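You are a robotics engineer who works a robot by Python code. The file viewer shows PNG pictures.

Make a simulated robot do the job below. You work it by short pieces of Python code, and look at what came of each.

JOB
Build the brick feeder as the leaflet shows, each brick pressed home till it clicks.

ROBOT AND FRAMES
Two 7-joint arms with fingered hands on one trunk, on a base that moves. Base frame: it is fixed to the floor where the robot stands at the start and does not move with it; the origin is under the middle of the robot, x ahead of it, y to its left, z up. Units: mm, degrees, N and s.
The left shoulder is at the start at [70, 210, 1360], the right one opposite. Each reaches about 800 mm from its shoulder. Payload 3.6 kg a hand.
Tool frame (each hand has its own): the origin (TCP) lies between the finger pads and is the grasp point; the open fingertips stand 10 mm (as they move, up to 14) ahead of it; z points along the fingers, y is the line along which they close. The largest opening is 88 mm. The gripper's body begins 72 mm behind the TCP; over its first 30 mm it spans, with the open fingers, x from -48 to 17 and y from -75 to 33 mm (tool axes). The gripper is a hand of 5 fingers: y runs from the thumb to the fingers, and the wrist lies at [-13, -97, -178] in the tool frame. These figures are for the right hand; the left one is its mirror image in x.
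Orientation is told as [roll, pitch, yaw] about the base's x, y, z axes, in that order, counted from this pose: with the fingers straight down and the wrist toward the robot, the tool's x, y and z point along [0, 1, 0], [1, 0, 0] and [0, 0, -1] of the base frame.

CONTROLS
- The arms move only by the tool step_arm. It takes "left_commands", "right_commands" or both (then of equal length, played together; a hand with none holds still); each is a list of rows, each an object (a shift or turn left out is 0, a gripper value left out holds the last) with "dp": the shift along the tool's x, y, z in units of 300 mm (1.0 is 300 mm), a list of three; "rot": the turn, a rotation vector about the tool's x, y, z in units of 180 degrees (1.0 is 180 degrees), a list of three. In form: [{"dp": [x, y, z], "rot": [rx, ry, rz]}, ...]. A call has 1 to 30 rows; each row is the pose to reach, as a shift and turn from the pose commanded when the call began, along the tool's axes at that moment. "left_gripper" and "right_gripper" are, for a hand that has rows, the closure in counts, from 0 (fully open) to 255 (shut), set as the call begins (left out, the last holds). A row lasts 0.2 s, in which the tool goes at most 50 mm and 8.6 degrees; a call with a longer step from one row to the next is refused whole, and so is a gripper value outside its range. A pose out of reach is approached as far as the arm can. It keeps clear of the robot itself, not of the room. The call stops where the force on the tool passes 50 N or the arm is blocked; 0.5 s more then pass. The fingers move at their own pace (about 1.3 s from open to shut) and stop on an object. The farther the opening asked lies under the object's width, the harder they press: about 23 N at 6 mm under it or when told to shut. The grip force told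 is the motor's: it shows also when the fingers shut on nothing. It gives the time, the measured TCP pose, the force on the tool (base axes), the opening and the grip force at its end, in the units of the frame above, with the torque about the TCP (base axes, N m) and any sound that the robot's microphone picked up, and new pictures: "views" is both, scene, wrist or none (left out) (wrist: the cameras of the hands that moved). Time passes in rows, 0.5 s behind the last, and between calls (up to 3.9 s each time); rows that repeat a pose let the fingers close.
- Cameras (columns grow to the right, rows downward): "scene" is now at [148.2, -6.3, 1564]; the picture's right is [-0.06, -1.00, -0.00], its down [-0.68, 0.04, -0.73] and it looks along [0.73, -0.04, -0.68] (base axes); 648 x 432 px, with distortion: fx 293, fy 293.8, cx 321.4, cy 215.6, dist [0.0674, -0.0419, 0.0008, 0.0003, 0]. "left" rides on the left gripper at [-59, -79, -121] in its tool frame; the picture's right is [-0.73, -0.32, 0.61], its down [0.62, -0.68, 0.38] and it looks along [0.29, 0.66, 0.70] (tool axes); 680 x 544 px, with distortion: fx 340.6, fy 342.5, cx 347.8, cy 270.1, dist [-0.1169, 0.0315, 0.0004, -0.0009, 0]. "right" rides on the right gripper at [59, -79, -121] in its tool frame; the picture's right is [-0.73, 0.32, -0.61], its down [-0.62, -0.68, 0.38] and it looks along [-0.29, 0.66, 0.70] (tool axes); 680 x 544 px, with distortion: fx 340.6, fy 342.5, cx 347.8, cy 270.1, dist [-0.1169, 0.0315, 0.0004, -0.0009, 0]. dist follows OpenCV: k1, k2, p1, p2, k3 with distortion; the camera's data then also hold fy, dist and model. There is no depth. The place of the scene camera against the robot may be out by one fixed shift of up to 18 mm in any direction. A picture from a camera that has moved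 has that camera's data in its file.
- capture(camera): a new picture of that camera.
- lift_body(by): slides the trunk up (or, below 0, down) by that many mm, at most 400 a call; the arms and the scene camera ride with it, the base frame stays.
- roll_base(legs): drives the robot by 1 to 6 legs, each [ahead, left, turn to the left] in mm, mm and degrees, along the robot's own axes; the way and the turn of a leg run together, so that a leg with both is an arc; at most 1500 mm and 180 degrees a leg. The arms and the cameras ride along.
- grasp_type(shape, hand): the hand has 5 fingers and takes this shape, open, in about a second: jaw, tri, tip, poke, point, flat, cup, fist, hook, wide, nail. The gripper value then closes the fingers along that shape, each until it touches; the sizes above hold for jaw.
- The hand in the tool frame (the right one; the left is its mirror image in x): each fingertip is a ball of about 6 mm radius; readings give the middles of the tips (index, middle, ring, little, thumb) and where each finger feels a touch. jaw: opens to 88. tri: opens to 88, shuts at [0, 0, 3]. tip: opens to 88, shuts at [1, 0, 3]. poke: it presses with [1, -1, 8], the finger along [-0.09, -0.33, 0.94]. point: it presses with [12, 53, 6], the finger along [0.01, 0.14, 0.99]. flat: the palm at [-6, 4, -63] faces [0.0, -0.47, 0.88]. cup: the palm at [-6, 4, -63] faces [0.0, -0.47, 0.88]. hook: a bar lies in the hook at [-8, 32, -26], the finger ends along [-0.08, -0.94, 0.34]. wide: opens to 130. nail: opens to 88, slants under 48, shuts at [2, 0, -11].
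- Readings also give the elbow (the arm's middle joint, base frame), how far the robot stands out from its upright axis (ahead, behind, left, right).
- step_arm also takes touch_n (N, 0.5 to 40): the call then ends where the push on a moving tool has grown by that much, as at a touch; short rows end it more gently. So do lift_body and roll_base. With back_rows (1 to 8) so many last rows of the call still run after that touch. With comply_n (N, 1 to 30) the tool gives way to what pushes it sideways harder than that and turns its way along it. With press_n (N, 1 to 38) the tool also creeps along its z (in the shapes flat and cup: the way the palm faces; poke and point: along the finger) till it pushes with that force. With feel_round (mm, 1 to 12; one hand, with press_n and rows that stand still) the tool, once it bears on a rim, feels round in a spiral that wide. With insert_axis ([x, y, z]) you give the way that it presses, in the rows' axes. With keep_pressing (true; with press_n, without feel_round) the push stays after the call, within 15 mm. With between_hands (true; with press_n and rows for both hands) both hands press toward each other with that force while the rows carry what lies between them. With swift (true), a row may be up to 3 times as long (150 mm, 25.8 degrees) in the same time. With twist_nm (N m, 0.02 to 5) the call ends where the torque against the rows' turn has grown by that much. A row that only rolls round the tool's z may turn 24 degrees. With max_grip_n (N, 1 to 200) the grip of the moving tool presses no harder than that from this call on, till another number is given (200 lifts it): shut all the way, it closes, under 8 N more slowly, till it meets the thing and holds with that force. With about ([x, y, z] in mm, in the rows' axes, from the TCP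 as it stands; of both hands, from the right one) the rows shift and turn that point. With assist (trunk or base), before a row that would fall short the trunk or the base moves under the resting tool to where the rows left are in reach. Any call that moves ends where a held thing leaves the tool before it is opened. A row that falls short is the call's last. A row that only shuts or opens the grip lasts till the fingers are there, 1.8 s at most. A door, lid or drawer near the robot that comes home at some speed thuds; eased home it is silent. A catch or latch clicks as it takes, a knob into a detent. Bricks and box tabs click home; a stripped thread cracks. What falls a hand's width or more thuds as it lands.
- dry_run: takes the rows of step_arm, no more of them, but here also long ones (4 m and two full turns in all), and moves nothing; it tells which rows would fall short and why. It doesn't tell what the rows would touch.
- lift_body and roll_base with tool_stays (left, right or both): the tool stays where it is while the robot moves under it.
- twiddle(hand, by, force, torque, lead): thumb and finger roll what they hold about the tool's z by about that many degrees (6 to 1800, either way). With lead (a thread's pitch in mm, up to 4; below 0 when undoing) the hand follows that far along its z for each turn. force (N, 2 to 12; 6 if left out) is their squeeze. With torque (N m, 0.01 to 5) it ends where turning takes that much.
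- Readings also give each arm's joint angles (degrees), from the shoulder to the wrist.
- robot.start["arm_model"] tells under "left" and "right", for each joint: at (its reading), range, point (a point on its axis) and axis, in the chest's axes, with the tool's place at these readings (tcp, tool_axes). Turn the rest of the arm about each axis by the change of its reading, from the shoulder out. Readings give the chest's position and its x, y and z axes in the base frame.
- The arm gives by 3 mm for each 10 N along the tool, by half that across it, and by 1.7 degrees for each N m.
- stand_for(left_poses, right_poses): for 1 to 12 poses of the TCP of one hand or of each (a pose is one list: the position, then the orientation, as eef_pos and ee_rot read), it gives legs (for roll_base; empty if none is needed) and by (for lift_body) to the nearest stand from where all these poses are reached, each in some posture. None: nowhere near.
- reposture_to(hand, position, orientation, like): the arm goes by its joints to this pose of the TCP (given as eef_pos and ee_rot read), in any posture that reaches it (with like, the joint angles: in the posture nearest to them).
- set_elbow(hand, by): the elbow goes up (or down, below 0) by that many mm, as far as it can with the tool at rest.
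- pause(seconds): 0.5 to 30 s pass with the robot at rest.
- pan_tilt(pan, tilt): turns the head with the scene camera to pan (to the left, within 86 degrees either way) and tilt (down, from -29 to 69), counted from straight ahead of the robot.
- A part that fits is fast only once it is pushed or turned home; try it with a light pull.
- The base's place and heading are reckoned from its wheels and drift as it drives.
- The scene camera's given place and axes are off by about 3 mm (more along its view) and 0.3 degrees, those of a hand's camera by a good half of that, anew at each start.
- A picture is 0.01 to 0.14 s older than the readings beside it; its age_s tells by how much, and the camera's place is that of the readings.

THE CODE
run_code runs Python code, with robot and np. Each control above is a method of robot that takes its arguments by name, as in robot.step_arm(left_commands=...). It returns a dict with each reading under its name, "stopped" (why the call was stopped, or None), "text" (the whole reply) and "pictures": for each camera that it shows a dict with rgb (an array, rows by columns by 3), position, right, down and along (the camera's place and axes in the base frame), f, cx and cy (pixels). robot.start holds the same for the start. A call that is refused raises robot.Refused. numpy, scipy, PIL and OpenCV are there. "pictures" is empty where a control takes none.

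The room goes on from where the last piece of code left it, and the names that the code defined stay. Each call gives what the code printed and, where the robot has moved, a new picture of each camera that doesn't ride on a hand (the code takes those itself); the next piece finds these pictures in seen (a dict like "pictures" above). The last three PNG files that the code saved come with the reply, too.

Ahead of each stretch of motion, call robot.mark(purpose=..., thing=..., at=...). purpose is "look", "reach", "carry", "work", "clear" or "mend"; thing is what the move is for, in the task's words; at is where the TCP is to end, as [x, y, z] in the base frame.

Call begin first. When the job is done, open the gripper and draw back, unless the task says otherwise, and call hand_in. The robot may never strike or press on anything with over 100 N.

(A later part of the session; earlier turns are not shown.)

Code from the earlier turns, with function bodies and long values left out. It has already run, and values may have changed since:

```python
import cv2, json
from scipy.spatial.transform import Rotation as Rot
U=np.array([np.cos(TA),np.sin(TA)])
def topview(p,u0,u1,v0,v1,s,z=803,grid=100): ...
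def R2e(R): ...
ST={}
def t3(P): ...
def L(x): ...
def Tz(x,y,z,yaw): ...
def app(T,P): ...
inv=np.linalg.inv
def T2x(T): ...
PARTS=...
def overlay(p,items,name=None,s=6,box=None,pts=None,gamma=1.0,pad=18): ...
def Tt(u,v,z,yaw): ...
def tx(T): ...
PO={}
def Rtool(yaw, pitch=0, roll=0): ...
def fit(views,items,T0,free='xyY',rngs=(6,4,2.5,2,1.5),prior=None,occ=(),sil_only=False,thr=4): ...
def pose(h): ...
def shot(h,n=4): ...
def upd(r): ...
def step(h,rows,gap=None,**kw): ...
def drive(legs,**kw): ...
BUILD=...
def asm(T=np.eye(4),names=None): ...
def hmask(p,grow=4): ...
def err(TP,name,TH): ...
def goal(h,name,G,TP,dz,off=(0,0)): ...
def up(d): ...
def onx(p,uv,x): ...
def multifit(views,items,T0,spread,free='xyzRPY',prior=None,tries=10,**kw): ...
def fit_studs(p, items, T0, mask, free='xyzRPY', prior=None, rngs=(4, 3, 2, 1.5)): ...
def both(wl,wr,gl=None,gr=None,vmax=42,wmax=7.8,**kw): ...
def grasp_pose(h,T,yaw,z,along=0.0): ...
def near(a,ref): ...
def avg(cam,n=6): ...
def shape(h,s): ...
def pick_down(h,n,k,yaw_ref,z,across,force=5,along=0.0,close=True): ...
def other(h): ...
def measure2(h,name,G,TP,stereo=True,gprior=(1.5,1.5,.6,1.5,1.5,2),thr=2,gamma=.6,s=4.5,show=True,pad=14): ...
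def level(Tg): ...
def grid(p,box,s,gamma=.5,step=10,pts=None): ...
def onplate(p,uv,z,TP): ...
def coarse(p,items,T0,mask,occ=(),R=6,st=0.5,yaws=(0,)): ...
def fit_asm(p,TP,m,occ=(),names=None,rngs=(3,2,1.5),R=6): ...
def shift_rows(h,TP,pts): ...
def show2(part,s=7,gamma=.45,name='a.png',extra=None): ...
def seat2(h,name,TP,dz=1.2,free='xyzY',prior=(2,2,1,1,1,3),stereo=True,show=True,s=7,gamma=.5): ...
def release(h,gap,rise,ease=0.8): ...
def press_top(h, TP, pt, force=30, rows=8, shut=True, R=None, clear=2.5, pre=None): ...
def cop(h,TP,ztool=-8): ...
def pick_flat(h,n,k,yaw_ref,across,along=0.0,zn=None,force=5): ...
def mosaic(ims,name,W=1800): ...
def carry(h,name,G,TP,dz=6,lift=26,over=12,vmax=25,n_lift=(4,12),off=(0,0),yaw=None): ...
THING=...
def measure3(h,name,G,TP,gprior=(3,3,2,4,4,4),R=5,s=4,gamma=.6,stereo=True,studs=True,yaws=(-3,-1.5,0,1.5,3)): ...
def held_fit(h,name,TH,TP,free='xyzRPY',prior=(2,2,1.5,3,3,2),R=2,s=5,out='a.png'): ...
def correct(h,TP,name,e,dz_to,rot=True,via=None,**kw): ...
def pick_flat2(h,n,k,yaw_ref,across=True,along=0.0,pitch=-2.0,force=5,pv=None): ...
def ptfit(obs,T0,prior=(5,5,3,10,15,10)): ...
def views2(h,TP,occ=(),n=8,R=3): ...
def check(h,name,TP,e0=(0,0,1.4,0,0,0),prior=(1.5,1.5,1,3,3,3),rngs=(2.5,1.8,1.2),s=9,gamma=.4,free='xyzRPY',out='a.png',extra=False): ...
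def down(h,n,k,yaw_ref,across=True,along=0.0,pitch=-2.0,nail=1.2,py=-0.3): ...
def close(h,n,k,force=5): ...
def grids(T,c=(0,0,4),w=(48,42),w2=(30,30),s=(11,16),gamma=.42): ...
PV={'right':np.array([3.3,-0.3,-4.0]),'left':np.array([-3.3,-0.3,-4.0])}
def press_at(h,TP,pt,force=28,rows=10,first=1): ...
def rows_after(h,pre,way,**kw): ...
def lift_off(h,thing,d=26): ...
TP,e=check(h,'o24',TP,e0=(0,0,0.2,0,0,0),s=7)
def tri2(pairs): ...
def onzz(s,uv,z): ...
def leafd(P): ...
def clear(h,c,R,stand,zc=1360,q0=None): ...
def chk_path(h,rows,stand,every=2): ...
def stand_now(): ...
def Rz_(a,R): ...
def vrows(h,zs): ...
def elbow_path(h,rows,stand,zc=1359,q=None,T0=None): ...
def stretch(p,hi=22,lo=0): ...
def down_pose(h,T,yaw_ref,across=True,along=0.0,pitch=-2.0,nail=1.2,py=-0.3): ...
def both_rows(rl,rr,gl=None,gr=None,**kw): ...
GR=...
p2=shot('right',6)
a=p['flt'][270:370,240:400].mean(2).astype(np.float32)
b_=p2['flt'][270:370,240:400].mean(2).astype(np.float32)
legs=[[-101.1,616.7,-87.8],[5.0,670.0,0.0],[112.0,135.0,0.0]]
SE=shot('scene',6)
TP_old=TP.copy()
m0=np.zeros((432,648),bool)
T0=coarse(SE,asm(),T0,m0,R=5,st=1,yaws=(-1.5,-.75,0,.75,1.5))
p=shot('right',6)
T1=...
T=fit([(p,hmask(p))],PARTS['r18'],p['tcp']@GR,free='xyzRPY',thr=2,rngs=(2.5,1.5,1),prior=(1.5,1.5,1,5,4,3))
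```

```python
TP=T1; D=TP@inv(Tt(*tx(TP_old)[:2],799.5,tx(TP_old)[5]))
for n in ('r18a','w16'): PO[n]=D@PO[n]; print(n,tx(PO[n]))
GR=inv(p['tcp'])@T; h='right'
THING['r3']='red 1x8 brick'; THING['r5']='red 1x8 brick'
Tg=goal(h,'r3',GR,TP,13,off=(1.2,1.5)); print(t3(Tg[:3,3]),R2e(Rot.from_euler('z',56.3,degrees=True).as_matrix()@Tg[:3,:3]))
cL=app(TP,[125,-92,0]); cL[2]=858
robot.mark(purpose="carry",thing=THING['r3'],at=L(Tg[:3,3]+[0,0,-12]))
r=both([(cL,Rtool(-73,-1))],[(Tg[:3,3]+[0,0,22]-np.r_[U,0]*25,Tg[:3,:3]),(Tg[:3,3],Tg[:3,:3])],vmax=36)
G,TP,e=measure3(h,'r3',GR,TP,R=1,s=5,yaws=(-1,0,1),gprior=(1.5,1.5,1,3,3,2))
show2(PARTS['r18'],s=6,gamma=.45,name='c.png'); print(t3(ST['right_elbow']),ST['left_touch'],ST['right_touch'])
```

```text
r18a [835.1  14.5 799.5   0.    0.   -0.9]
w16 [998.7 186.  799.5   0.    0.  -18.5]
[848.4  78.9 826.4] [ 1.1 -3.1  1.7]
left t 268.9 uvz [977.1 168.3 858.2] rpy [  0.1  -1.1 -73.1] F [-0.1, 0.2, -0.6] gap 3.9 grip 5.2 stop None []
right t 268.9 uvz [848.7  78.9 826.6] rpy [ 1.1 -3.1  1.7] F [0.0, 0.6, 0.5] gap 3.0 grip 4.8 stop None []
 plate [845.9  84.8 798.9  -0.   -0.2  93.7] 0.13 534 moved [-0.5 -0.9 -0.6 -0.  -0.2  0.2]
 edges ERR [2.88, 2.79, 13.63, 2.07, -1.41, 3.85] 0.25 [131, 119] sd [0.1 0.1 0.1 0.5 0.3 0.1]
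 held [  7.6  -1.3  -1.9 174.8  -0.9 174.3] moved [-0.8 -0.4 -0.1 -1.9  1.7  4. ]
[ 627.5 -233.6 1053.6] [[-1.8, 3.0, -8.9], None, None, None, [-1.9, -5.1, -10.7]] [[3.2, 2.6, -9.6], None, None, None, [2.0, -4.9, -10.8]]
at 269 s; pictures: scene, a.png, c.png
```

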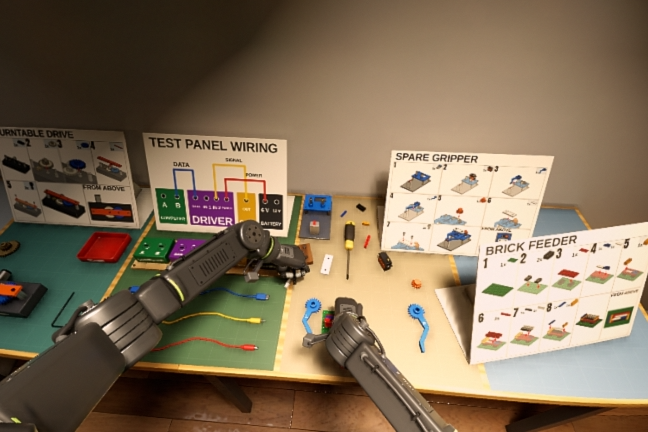

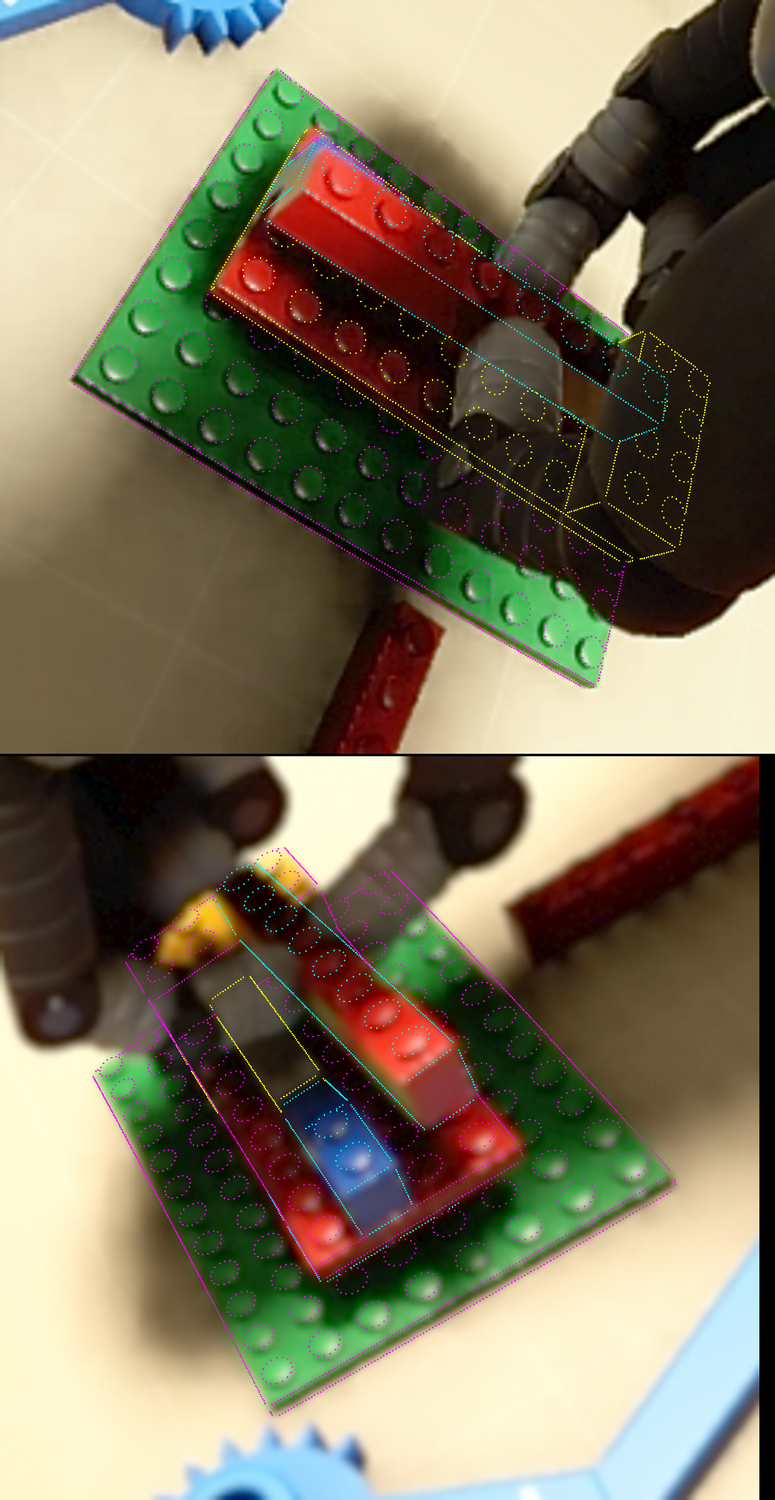

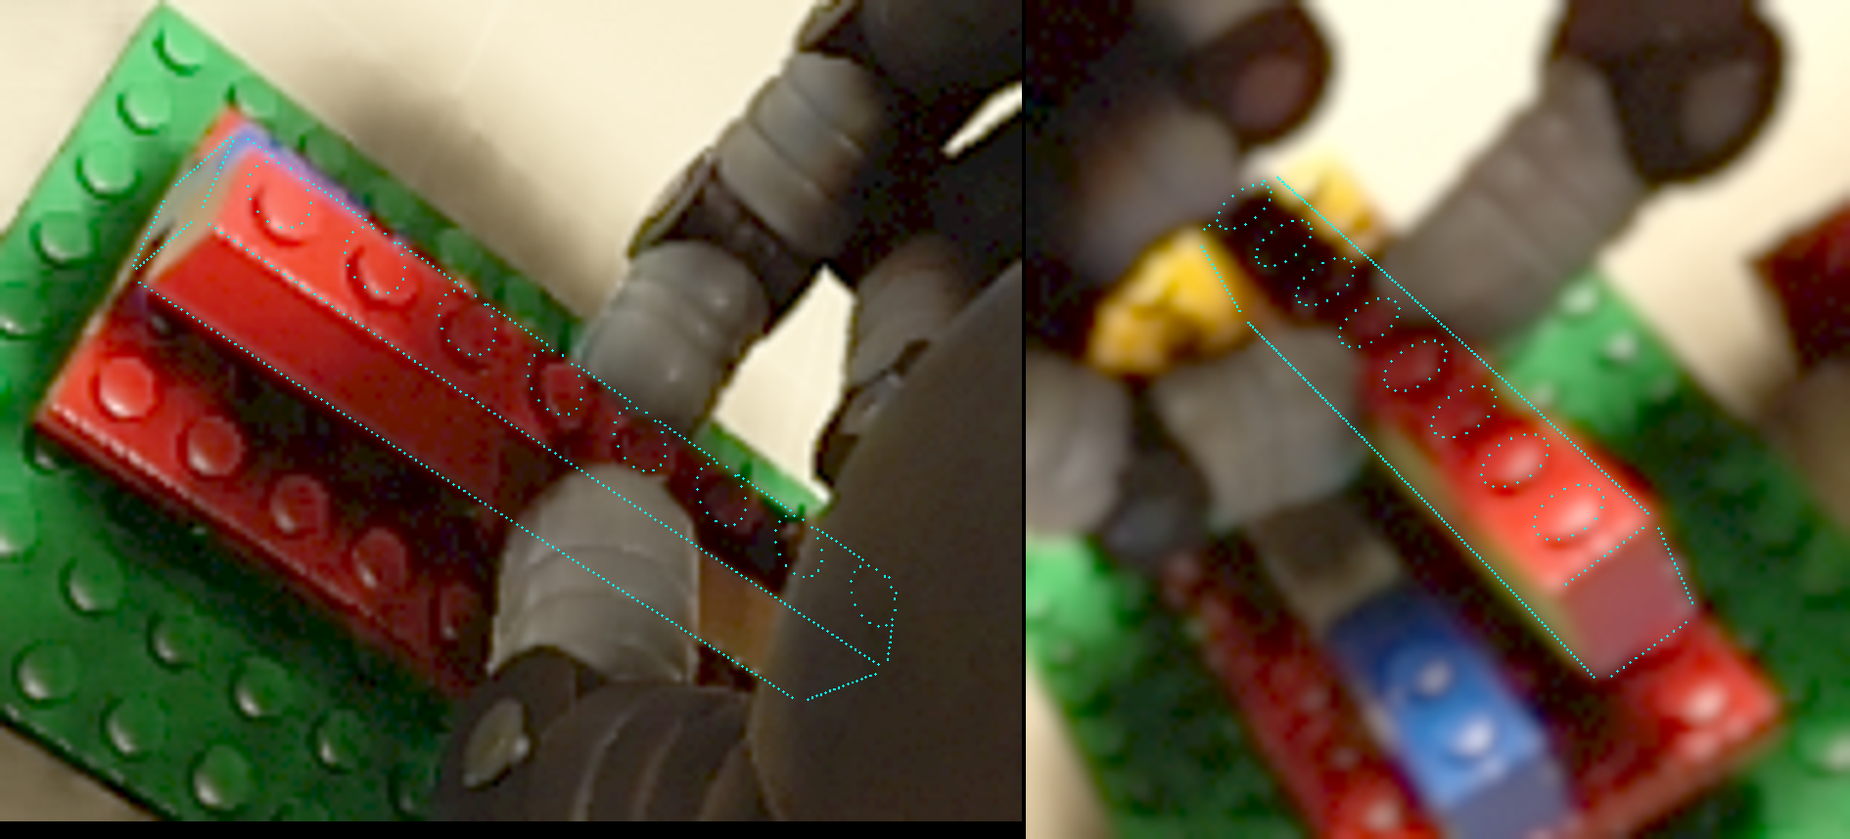

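```python
grids(measure2.TH,c=(24,0,5),w=(40,34),w2=(28,28),s=(13,17),gamma=.55)
```

```text
at 269 s; pictures: a.png, b.png
```

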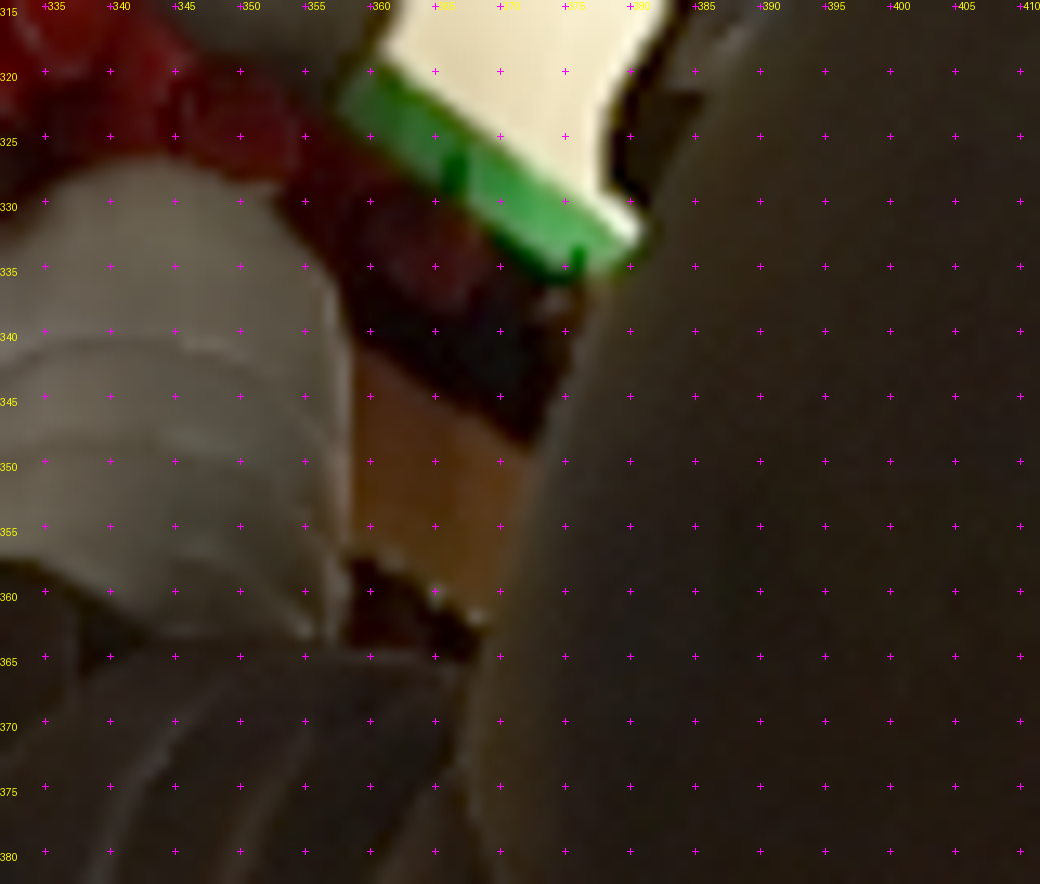

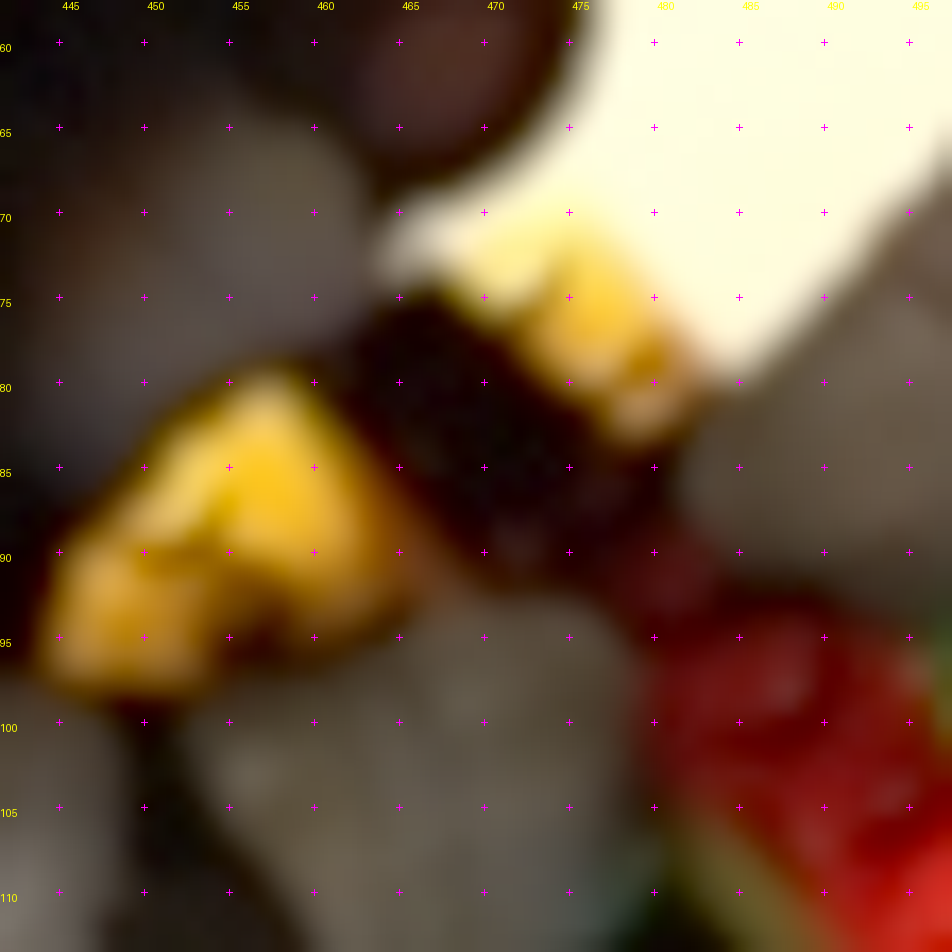

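```python
def norm_frame(TP,name,T):
    return T if (TP@BUILD[name][1])[:3,0]@T[:3,0]>0 else T@Tz(0,0,0,180)
def refine(name,TP,T,views=None,s=6,show=True):
    views=views or measure2.views; part=PARTS[BUILD[name][0]]; T=norm_frame(TP,name,T)
    T1=fit_studs(views[0][0],[(part,np.eye(4))],T,views[0][1],free='x',rngs=(3,2,1.5)); print('  studs x shift',T2x(inv(T)@T1)[0].round(2),fit_studs.info)
    T2=fit(views,part,T1,free='xyzRPY',prior=(.4,1,1,3,2,2),thr=2,rngs=(1.5,1.2),occ=asm(TP)); e=err(TP,name,T2); print('  refined',e,fit.med,[len(E[1]) for E in fit.E])
    measure2.TH=T2
    if show: show2(part,s=s,gamma=.45)
    return np.array(e)
e=refine('r3',TP,measure2.TH)
```

```text
studs x shift -1.28 (23, 0.22, np.float64(-0.0))
  refined [1.52, 2.8, 13.79, 2.92, -0.77, 3.86] 0.23 [127, 116]
at 269 s; pictures: a.png
```

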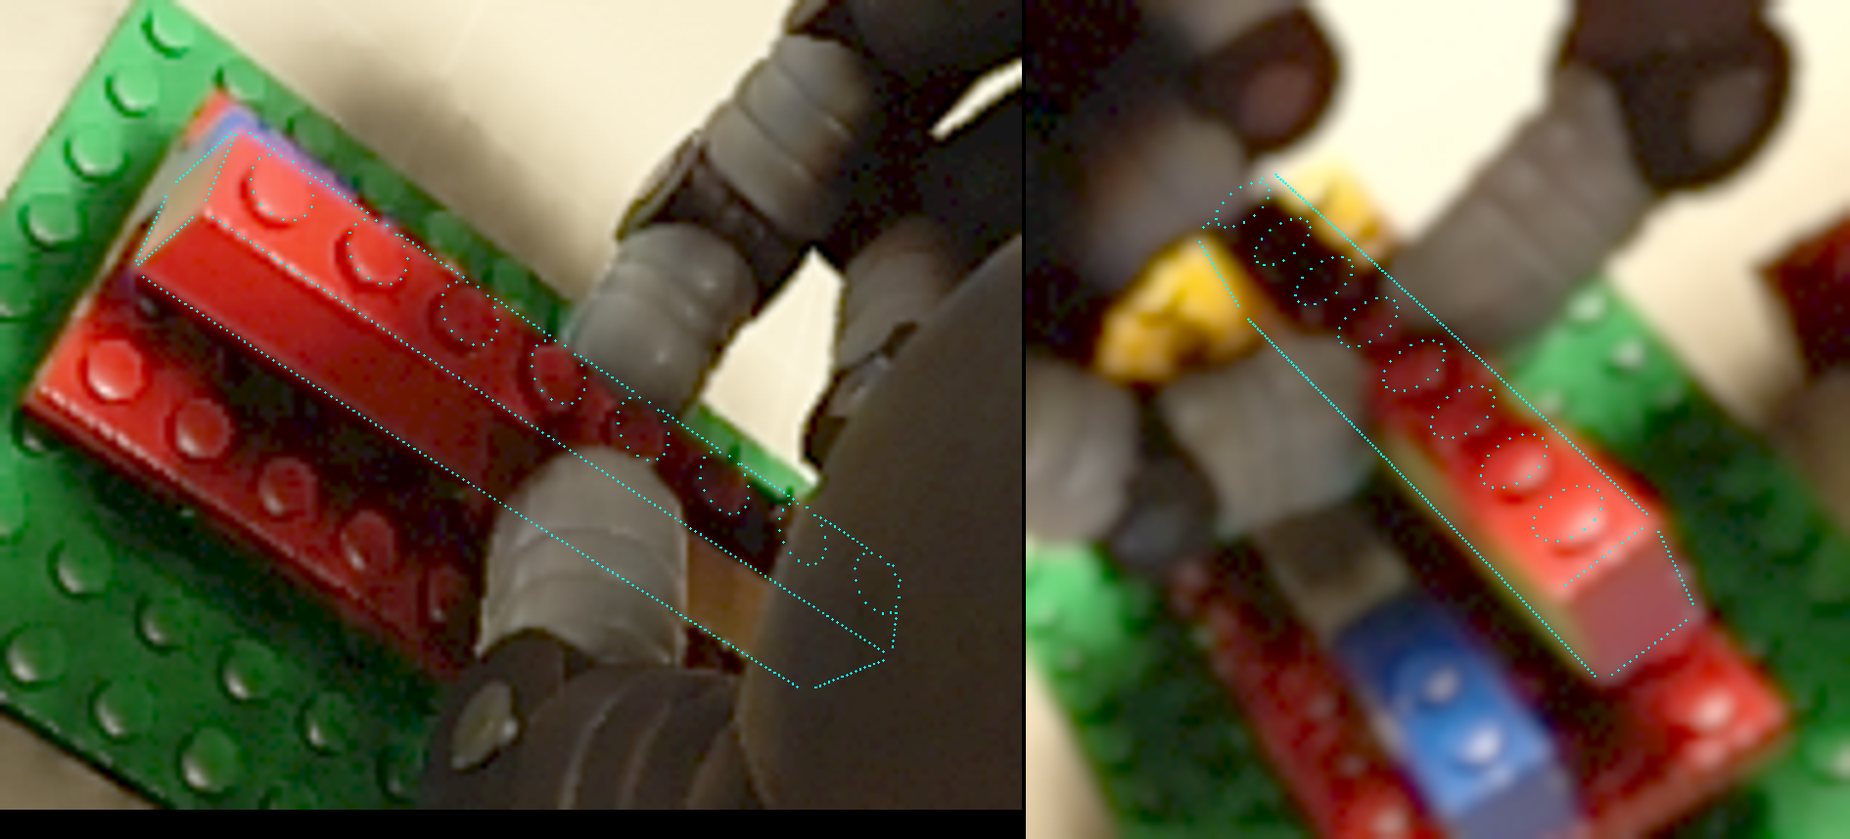

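```python
correct(h,TP,'r3',[1.5-1.2,2.8-1.1,13.7,2.0,-.8,3.86],3.3,rot='all',via=[13.0,10,6])
print(ST[h+'_fingertips'][0],ST[h+'_fingertips'][4],ST.get(h+'_touch'))
TP,e=check(h,'r3',TP,e0=(1.2,1.1,3.3,.5,0,0),s=6,rngs=(3,2,1.2))
e=refine('r3',TP,measure2.TH)
```

```text
right t 270.1 uvz [848.4  80.  816.3] rpy [ 0.5 -5.1 -2.1] F [-0.3, 0.3, -0.4] gap 2.8 grip 5.3 stop None []
[2.5, 6.4, -9.3] [2.2, -8.2, -12.0] [[3.9, 2.8, -9.8], None, None, None, [1.6, -5.7, -9.9]]
 asm [846.4  84.1 799.1  -0.1  -0.4  93.8] 0.16 551 moved [ 0.5  0.7  0.1 -0.  -0.2  0.1]
  r3 ERR [1.22, 1.19, 2.74, 4.37, -0.81, -1.3] 0.31 [91, 99] sd [0.1 0.1 0.1 0.6 0.4 0.3] in tool [   6.7   -1.9   -1.6 -170.5    1.1   -4.4]
  studs x shift -0.1 (20, 0.37, np.float64(-0.01))
  refined [1.15, 1.33, 2.69, 5.2, -0.97, -1.54] 0.27 [90, 99]
at 270 s; pictures: scene, a.png
```

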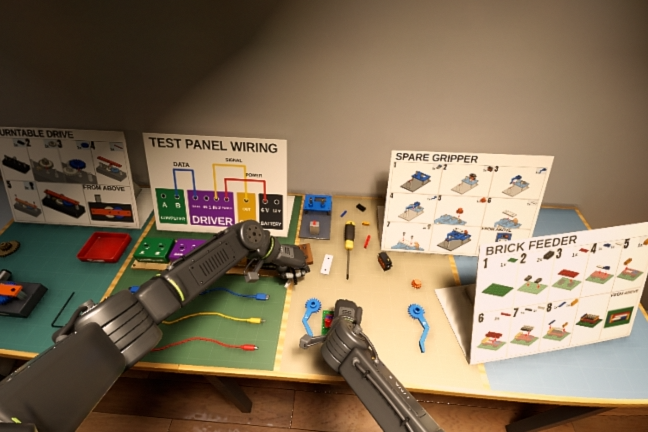

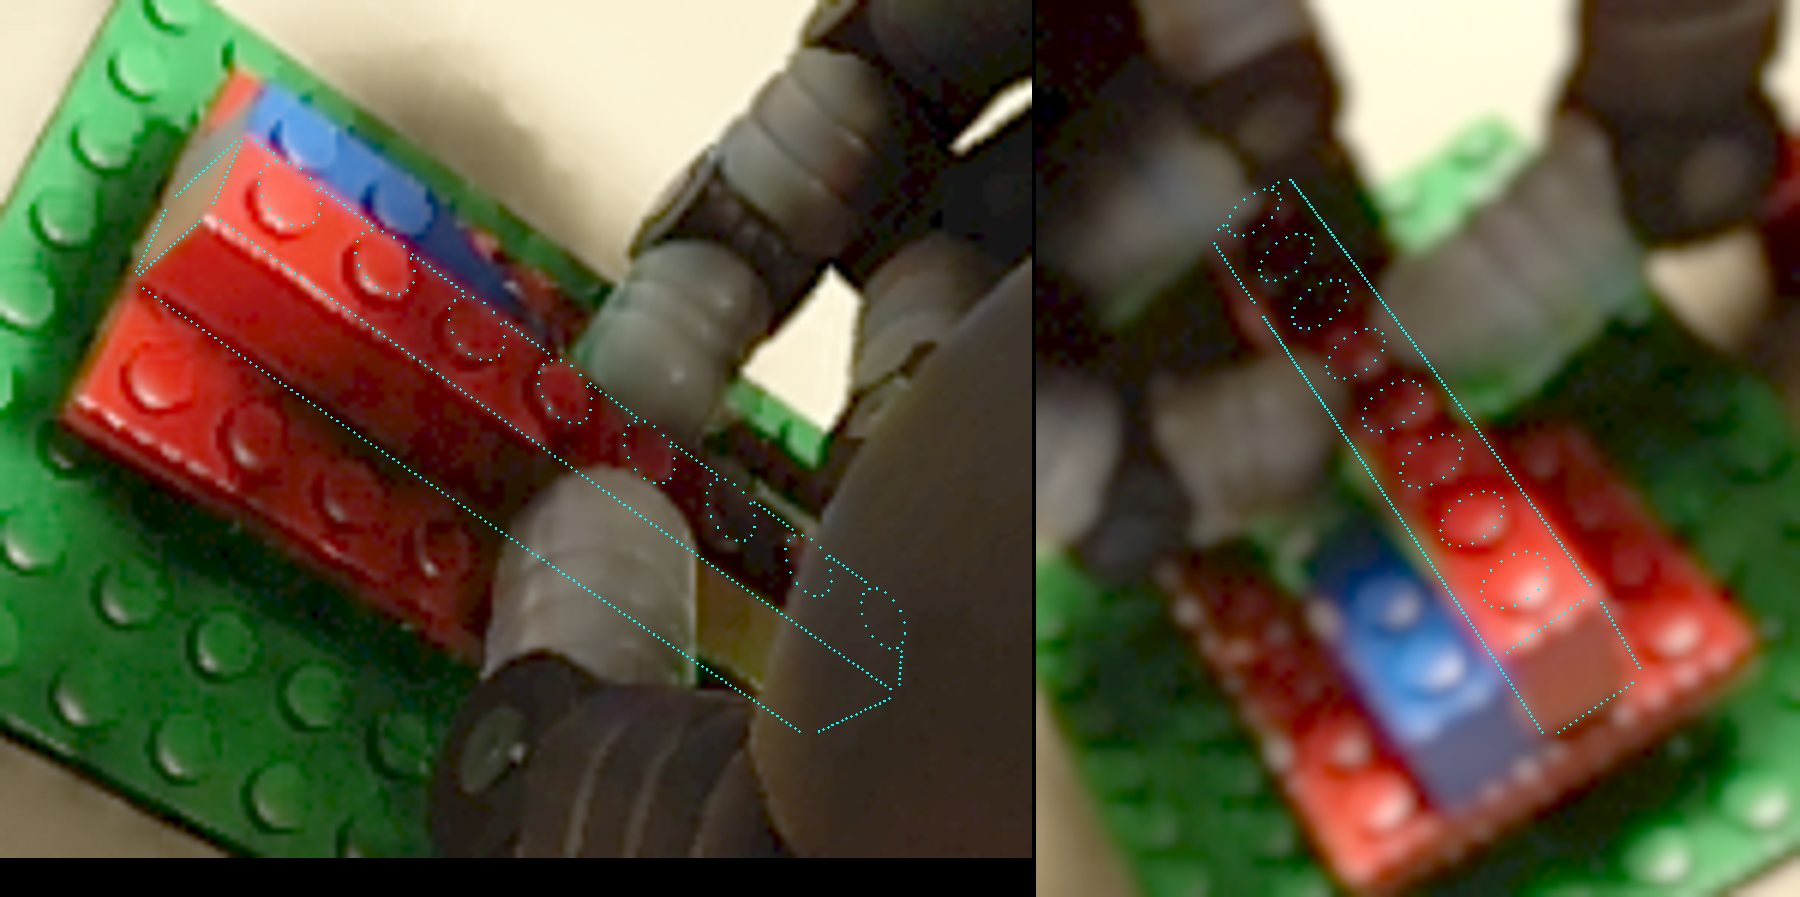

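```python
correct(h,TP,'r3',[1.15,1.25,2.7,0,0,-1.3],0.5,via=[2.4,1.5])
print(ST[h+'_fingertips'][0],ST[h+'_fingertips'][4],ST.get(h+'_touch'))
TP,e=check(h,'r3',TP,e0=(0,0,1.3,1,0,0),s=6,rngs=(2,1.5,1.2))
e=refine('r3',TP,measure2.TH)
```

```text
right t 271.2 uvz [847.   81.5 814.5] rpy [ 0.4 -5.1 -0.8] F [-1.2, -0.3, 2.0] gap 2.8 grip 5.3 stop None []
[2.5, 6.4, -9.3] [1.6, -9.7, -11.5] [[2.8, 4.0, -9.4], None, None, None, [2.3, -5.0, -9.8]]
 asm [845.8  85.  799.   -0.   -0.5  93.8] 0.15 548 moved [-0.7 -0.9 -0.   0.1 -0.1 -0. ]
  r3 ERR [-0.3, 0.37, 1.48, 0.92, 0.97, -0.74] 0.15 [107, 72] sd [0.1 0.1 0.2 0.7 0.4 0.2] in tool [   6.    -1.3   -2.2 -174.    -0.6   -3.9]
  studs x shift 0.01 (22, 0.23, np.float64(-0.01))
  refined [-0.31, 0.5, 1.53, 1.25, 1.12, -0.99] 0.18 [107, 84]
at 271 s; pictures: scene, a.png
```

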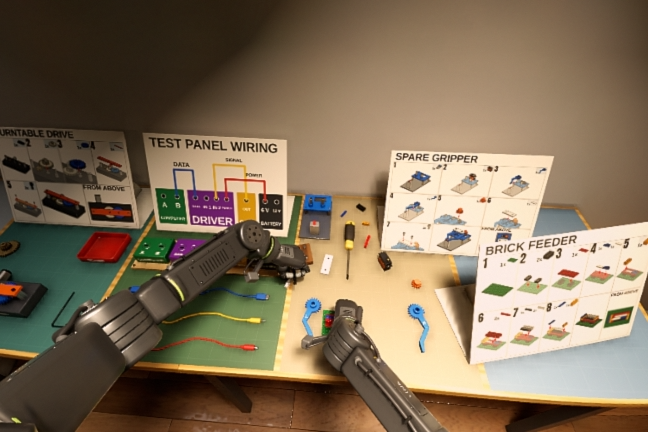

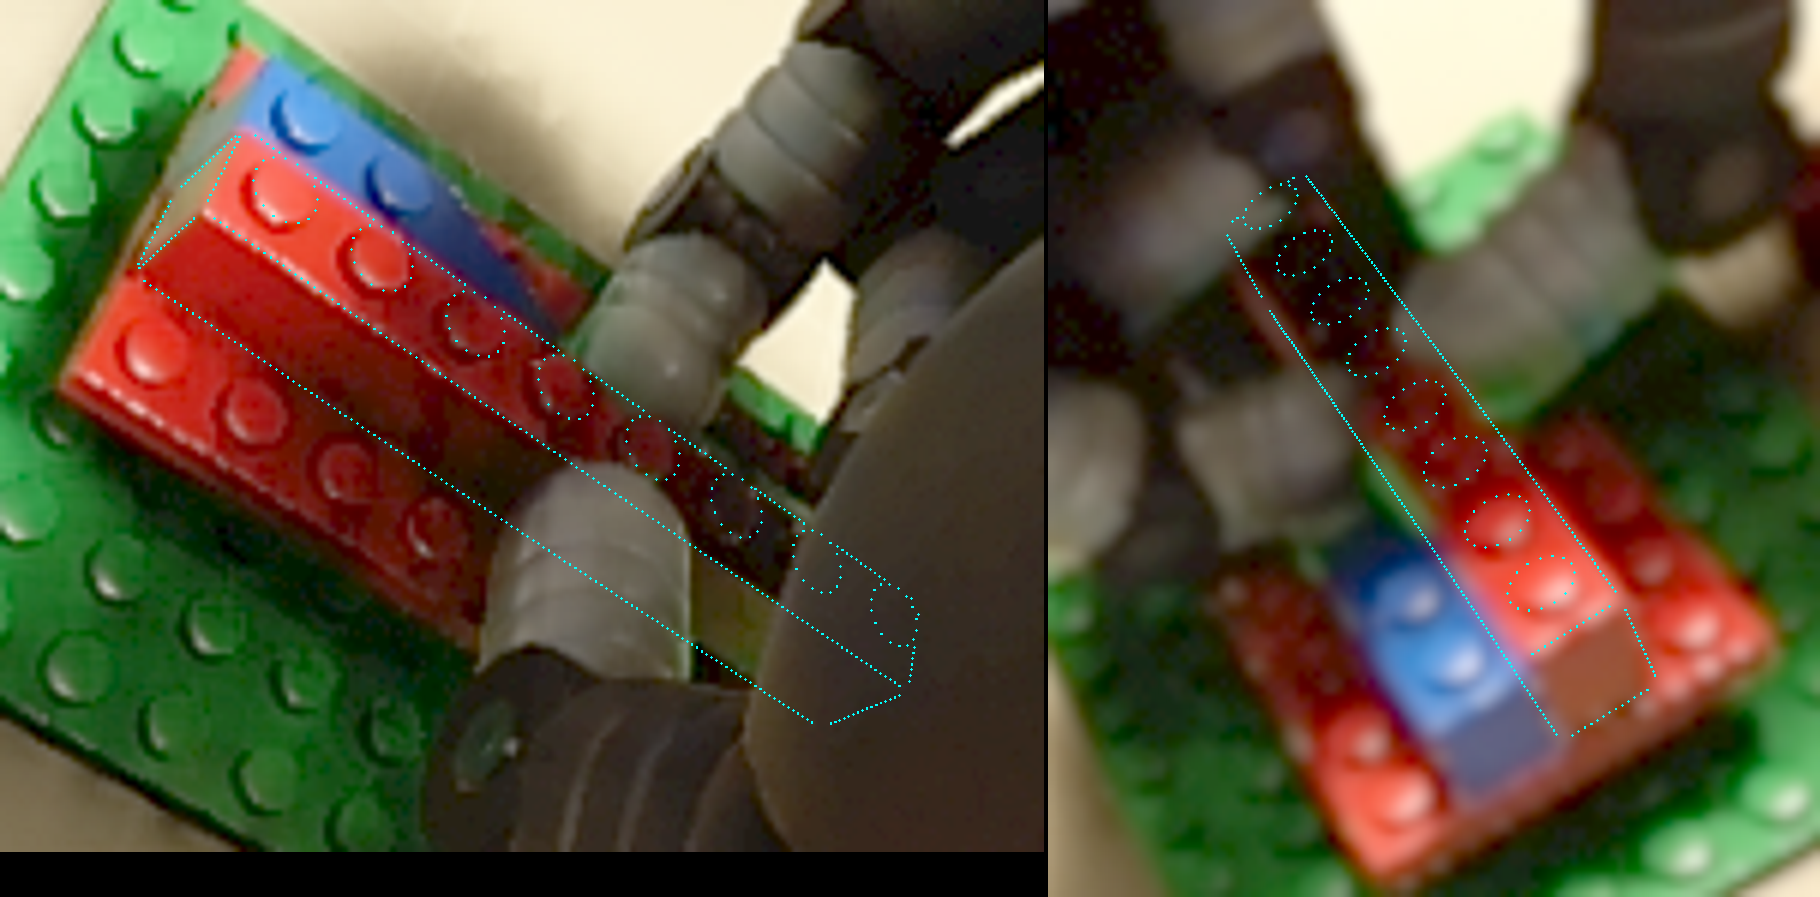

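```python
correct(h,TP,'r3',[-.1,.9,1.5,0,0,-1.5],1.2,via=[1.5])
print(ST[h+'_fingertips'][0],ST[h+'_fingertips'][4],ST.get(h+'_touch'))
TP,e=check(h,'r3',TP,e0=(-.2,0,1.2,0,0,0),s=6,rngs=(2,1.5,1.2))
e=refine('r3',TP,measure2.TH)
```

```text
right t 271.7 uvz [847.   82.5 814.3] rpy [ 0.4 -5.2  0.6] F [0.4, 1.0, 1.3] gap 3.2 grip 4.8 stop None []
[2.5, 6.4, -9.3] [2.1, -9.8, -11.0] [[2.5, 3.1, -9.7], None, None, None, [2.1, -5.4, -10.8]]
 asm [845.9  85.7 799.    0.3  -0.4  94.1] 0.15 566 moved [ 0.  -0.8 -0.1  0.3  0.   0.3]
  r3 ERR [-0.26, 0.31, 1.47, 0.35, 0.9, -0.67] 0.17 [117, 77] sd [0.1 0.1 0.1 0.6 0.3 0.2] in tool [   6.2   -1.2   -2.3 -174.1   -0.6   -2.8]
  studs x shift 0.04 (20, 0.24, np.float64(0.0))
  refined [-0.26, 0.37, 1.5, 0.53, 0.98, -0.73] 0.17 [117, 84]
at 272 s; pictures: scene, a.png
```

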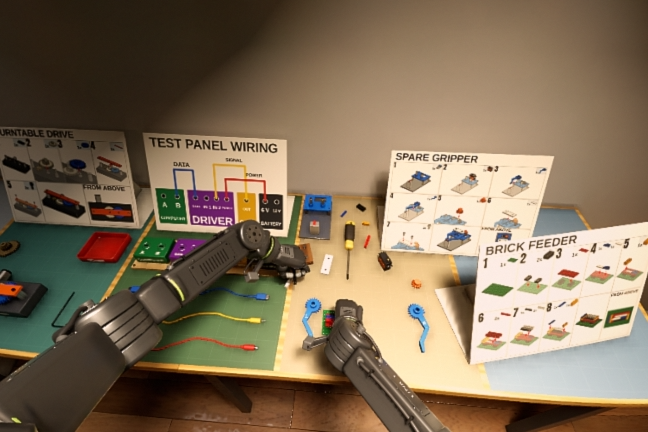

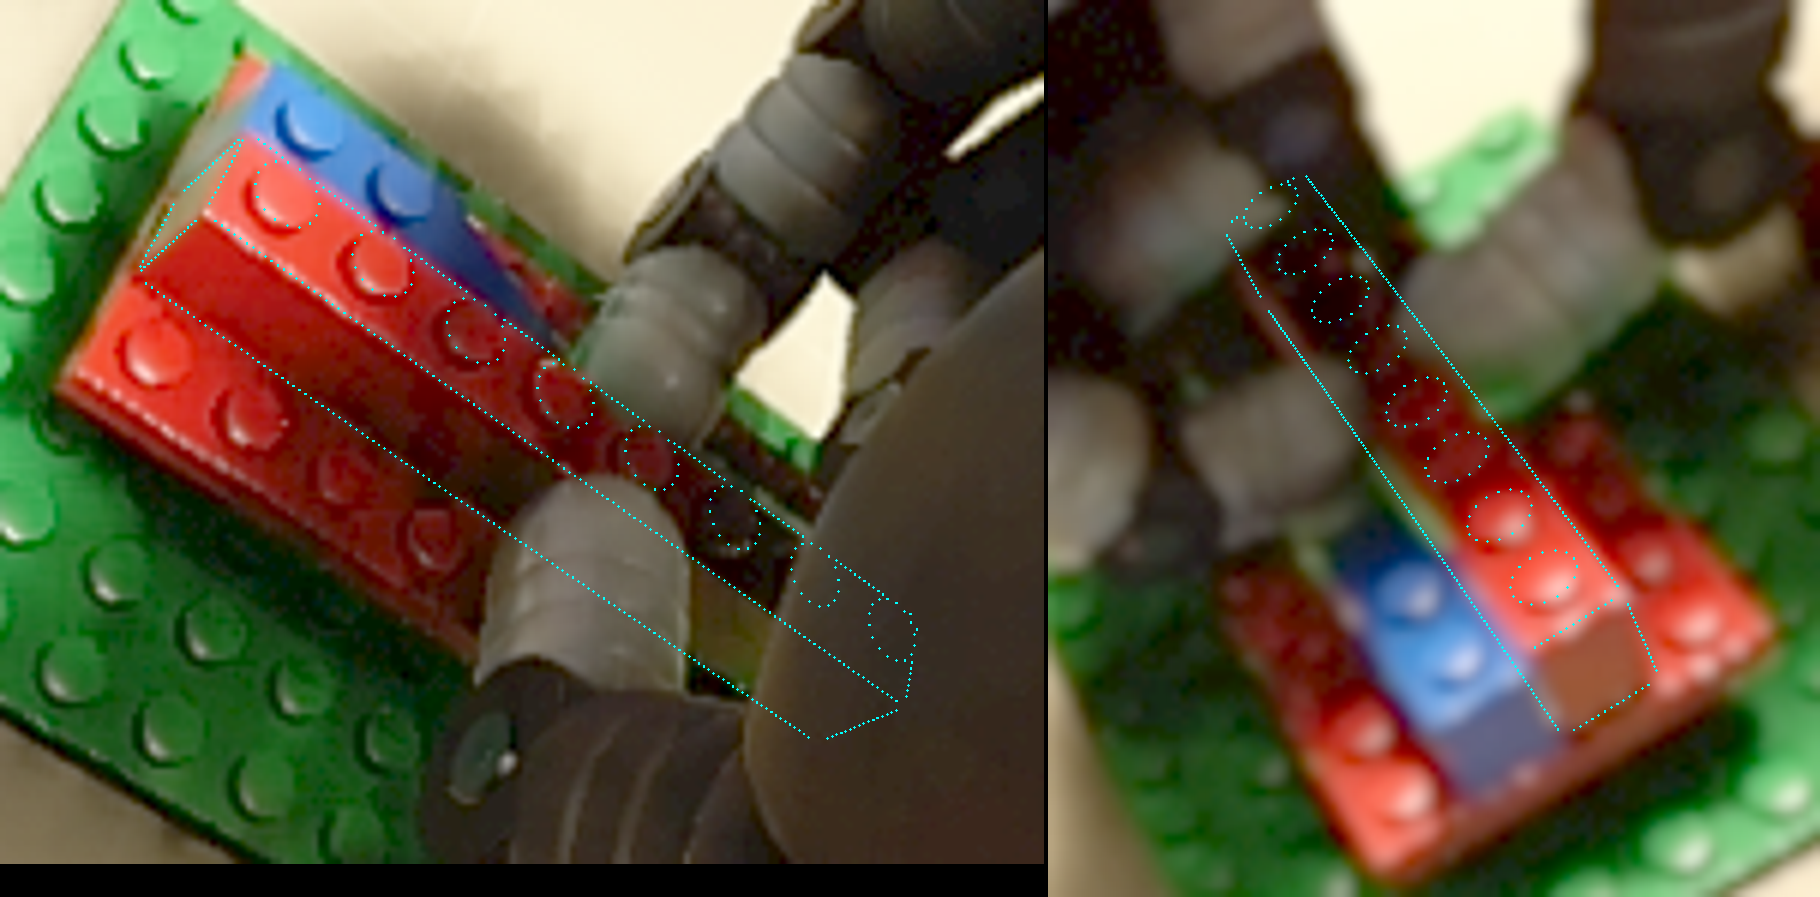

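```python
def level_fit(name,TP,dz=1.15,view=0):
    part=PARTS[BUILD[name][0]]; T=fit([measure2.views[view]],part,TP@Tz(0,0,dz,0)@BUILD[name][1],free='xyY',thr=2,rngs=(2,1.5,1.2),occ=asm(TP))
    print('  level fit view',view,err(TP,name,T),fit.med,fit.n); return T
level_fit('r3',TP); level_fit('r3',TP,view=1)
robot.mark(purpose="work",thing=THING['r3'],at=L(app(TP,[6,4,22])))
r=step(h,vrows(h,[.5,.9,4,10,14.5]),gap=12)
TP,e=check(h,'r3',TP,e0=(0,0,1.2,0,0,0),s=6,rngs=(2,1.5,1.2)); level_fit('r3',TP); level_fit('r3',TP,view=1)
```

```text
level fit view 0 [-0.2, 0.03, 1.15, -0.0, 0.0, -0.01] 0.18 116
  level fit view 1 [-0.49, 0.31, 1.15, 0.0, -0.0, -0.7] 0.16 74
right t 274.1 uvz [846.6  82.5 828.5] rpy [ 0.4 -5.3  0.7] F [-0.3, -0.6, 0.3] gap 12.3 grip 0.0 stop None []
 asm [845.8  85.4 799.7   0.2  -0.4  94. ] 0.16 696 moved [-0.1  0.3  0.7 -0.   0.  -0.1]
  r3 ERR [-0.29, 0.07, 1.25, -0.73, 0.4, -0.12] 0.18 [143, 115] sd [0.1 0.1 0.1 0.6 0.3 0.1] in tool [   6.4   -2.6   11.3 -175.2   -0.1   -3.2]
  level fit view 0 [-0.23, 0.16, 1.15, -0.0, 0.0, -0.06] 0.27 142
  level fit view 1 [-0.76, 0.14, 1.15, 0.0, 0.0, 0.04] 0.15 116
at 274 s; pictures: scene, a.png
```

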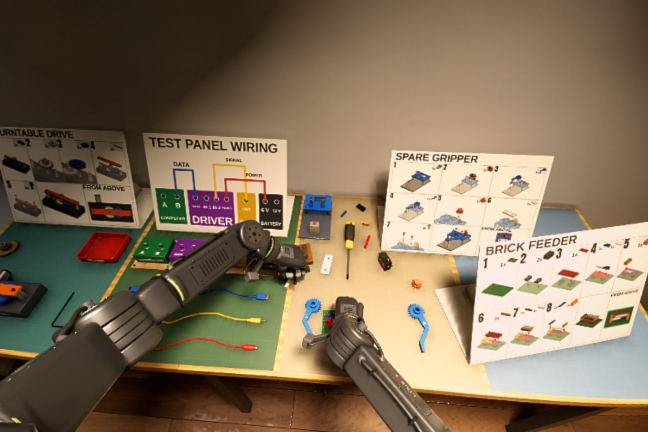

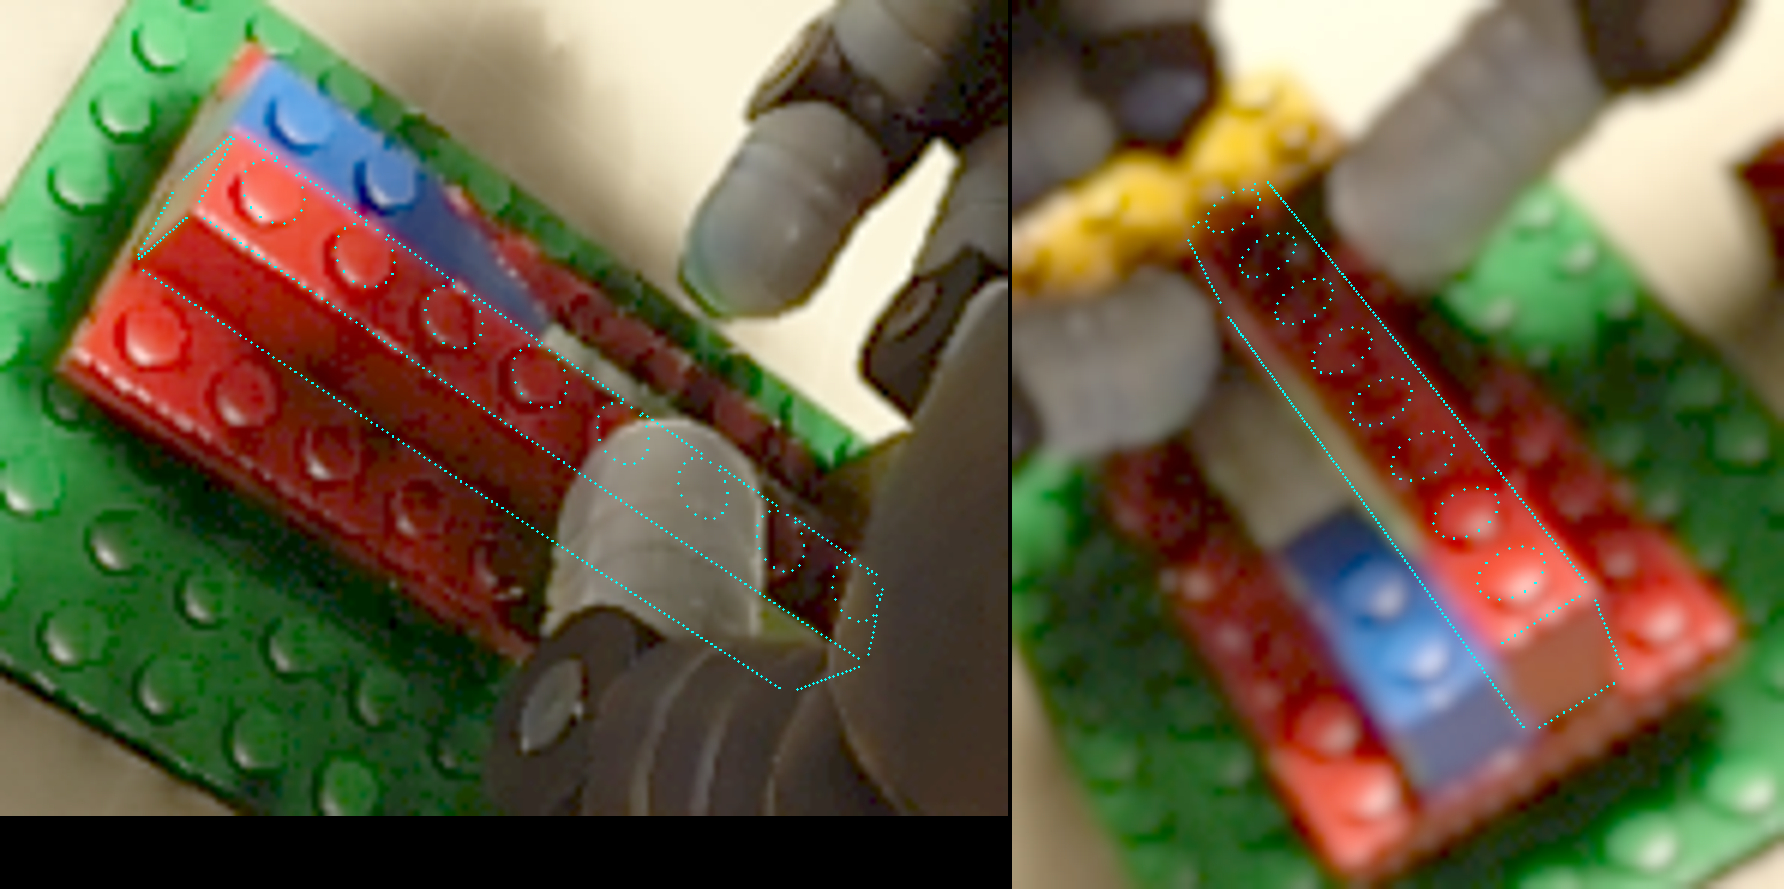

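```python
PV['right']=np.array([4.2,-0.3,-4.0]); PV['left']=np.array([-4.2,-0.3,-4.0])
def press_at(h,TP,pt,force=28,rows=10,Rn=None,shut=True):
    p,R=pose(h); Rn=R if Rn is None else Rn
    c=app(TP,pt)-Rn@PV[h]; c=c+Rn[:,2]*((p-c)@Rn[:,2]); print(' shift',R.T@(c-p),'gap to top',round(float((app(TP,pt)-Rn@PV[h]-c)@Rn[:,2]),1))
    w=dict(dp=L(R.T@(c-p)/300),rot=L(Rot.from_matrix(R.T@Rn).as_rotvec()/np.pi))
    kw=dict(gap=0,max_grip_n=8) if shut else {}
    r=step(h,[w]*rows,press_n=force,**kw); c='click' in r['text']
    print(' ',ST[h+'_wrist_force'],ST.get(h+'_touch'),'cop',cop(h,TP),'CLICK' if c else 'no click'); return c
c=press_at(h,TP,[8,3.8,28.5],force=35,rows=11,Rn=Rtool(2,-2))
TP,e=check(h,'r3',TP,e0=(0,0,0.2,0,0,0),s=6,rngs=(2,1.5,1.2))
```

```text
shift [ 2.5 -0.8 -0. ] gap to top 4.2
right t 276.9 uvz [851.2  84.  818.3] rpy [ 0.4 -2.6  1.8] F [-2.01, -0.66, 19.89] gap 4.1 grip 7.8 stop None ['heard: click']
  [-0.9, 0.6, 32.6] [[3.7, 0.0, -8.8], None, None, None, [1.3, -4.5, -10.0]] cop [6.  5.4] CLICK
 asm [845.   85.4 799.7   0.1  -0.3  94. ] 0.16 585 moved [-0.7  0.1  0.  -0.2  0.1 -0. ]
  r3 ERR [0.11, -0.21, -0.44, -0.47, -0.09, 0.05] 0.17 [129, 69] sd [0.1 0.1 0.1 0.6 0.3 0.2] in tool [   1.7   -3.     2.9 -177.8    0.1   -2.2]
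at 277 s; pictures: scene, a.png
```

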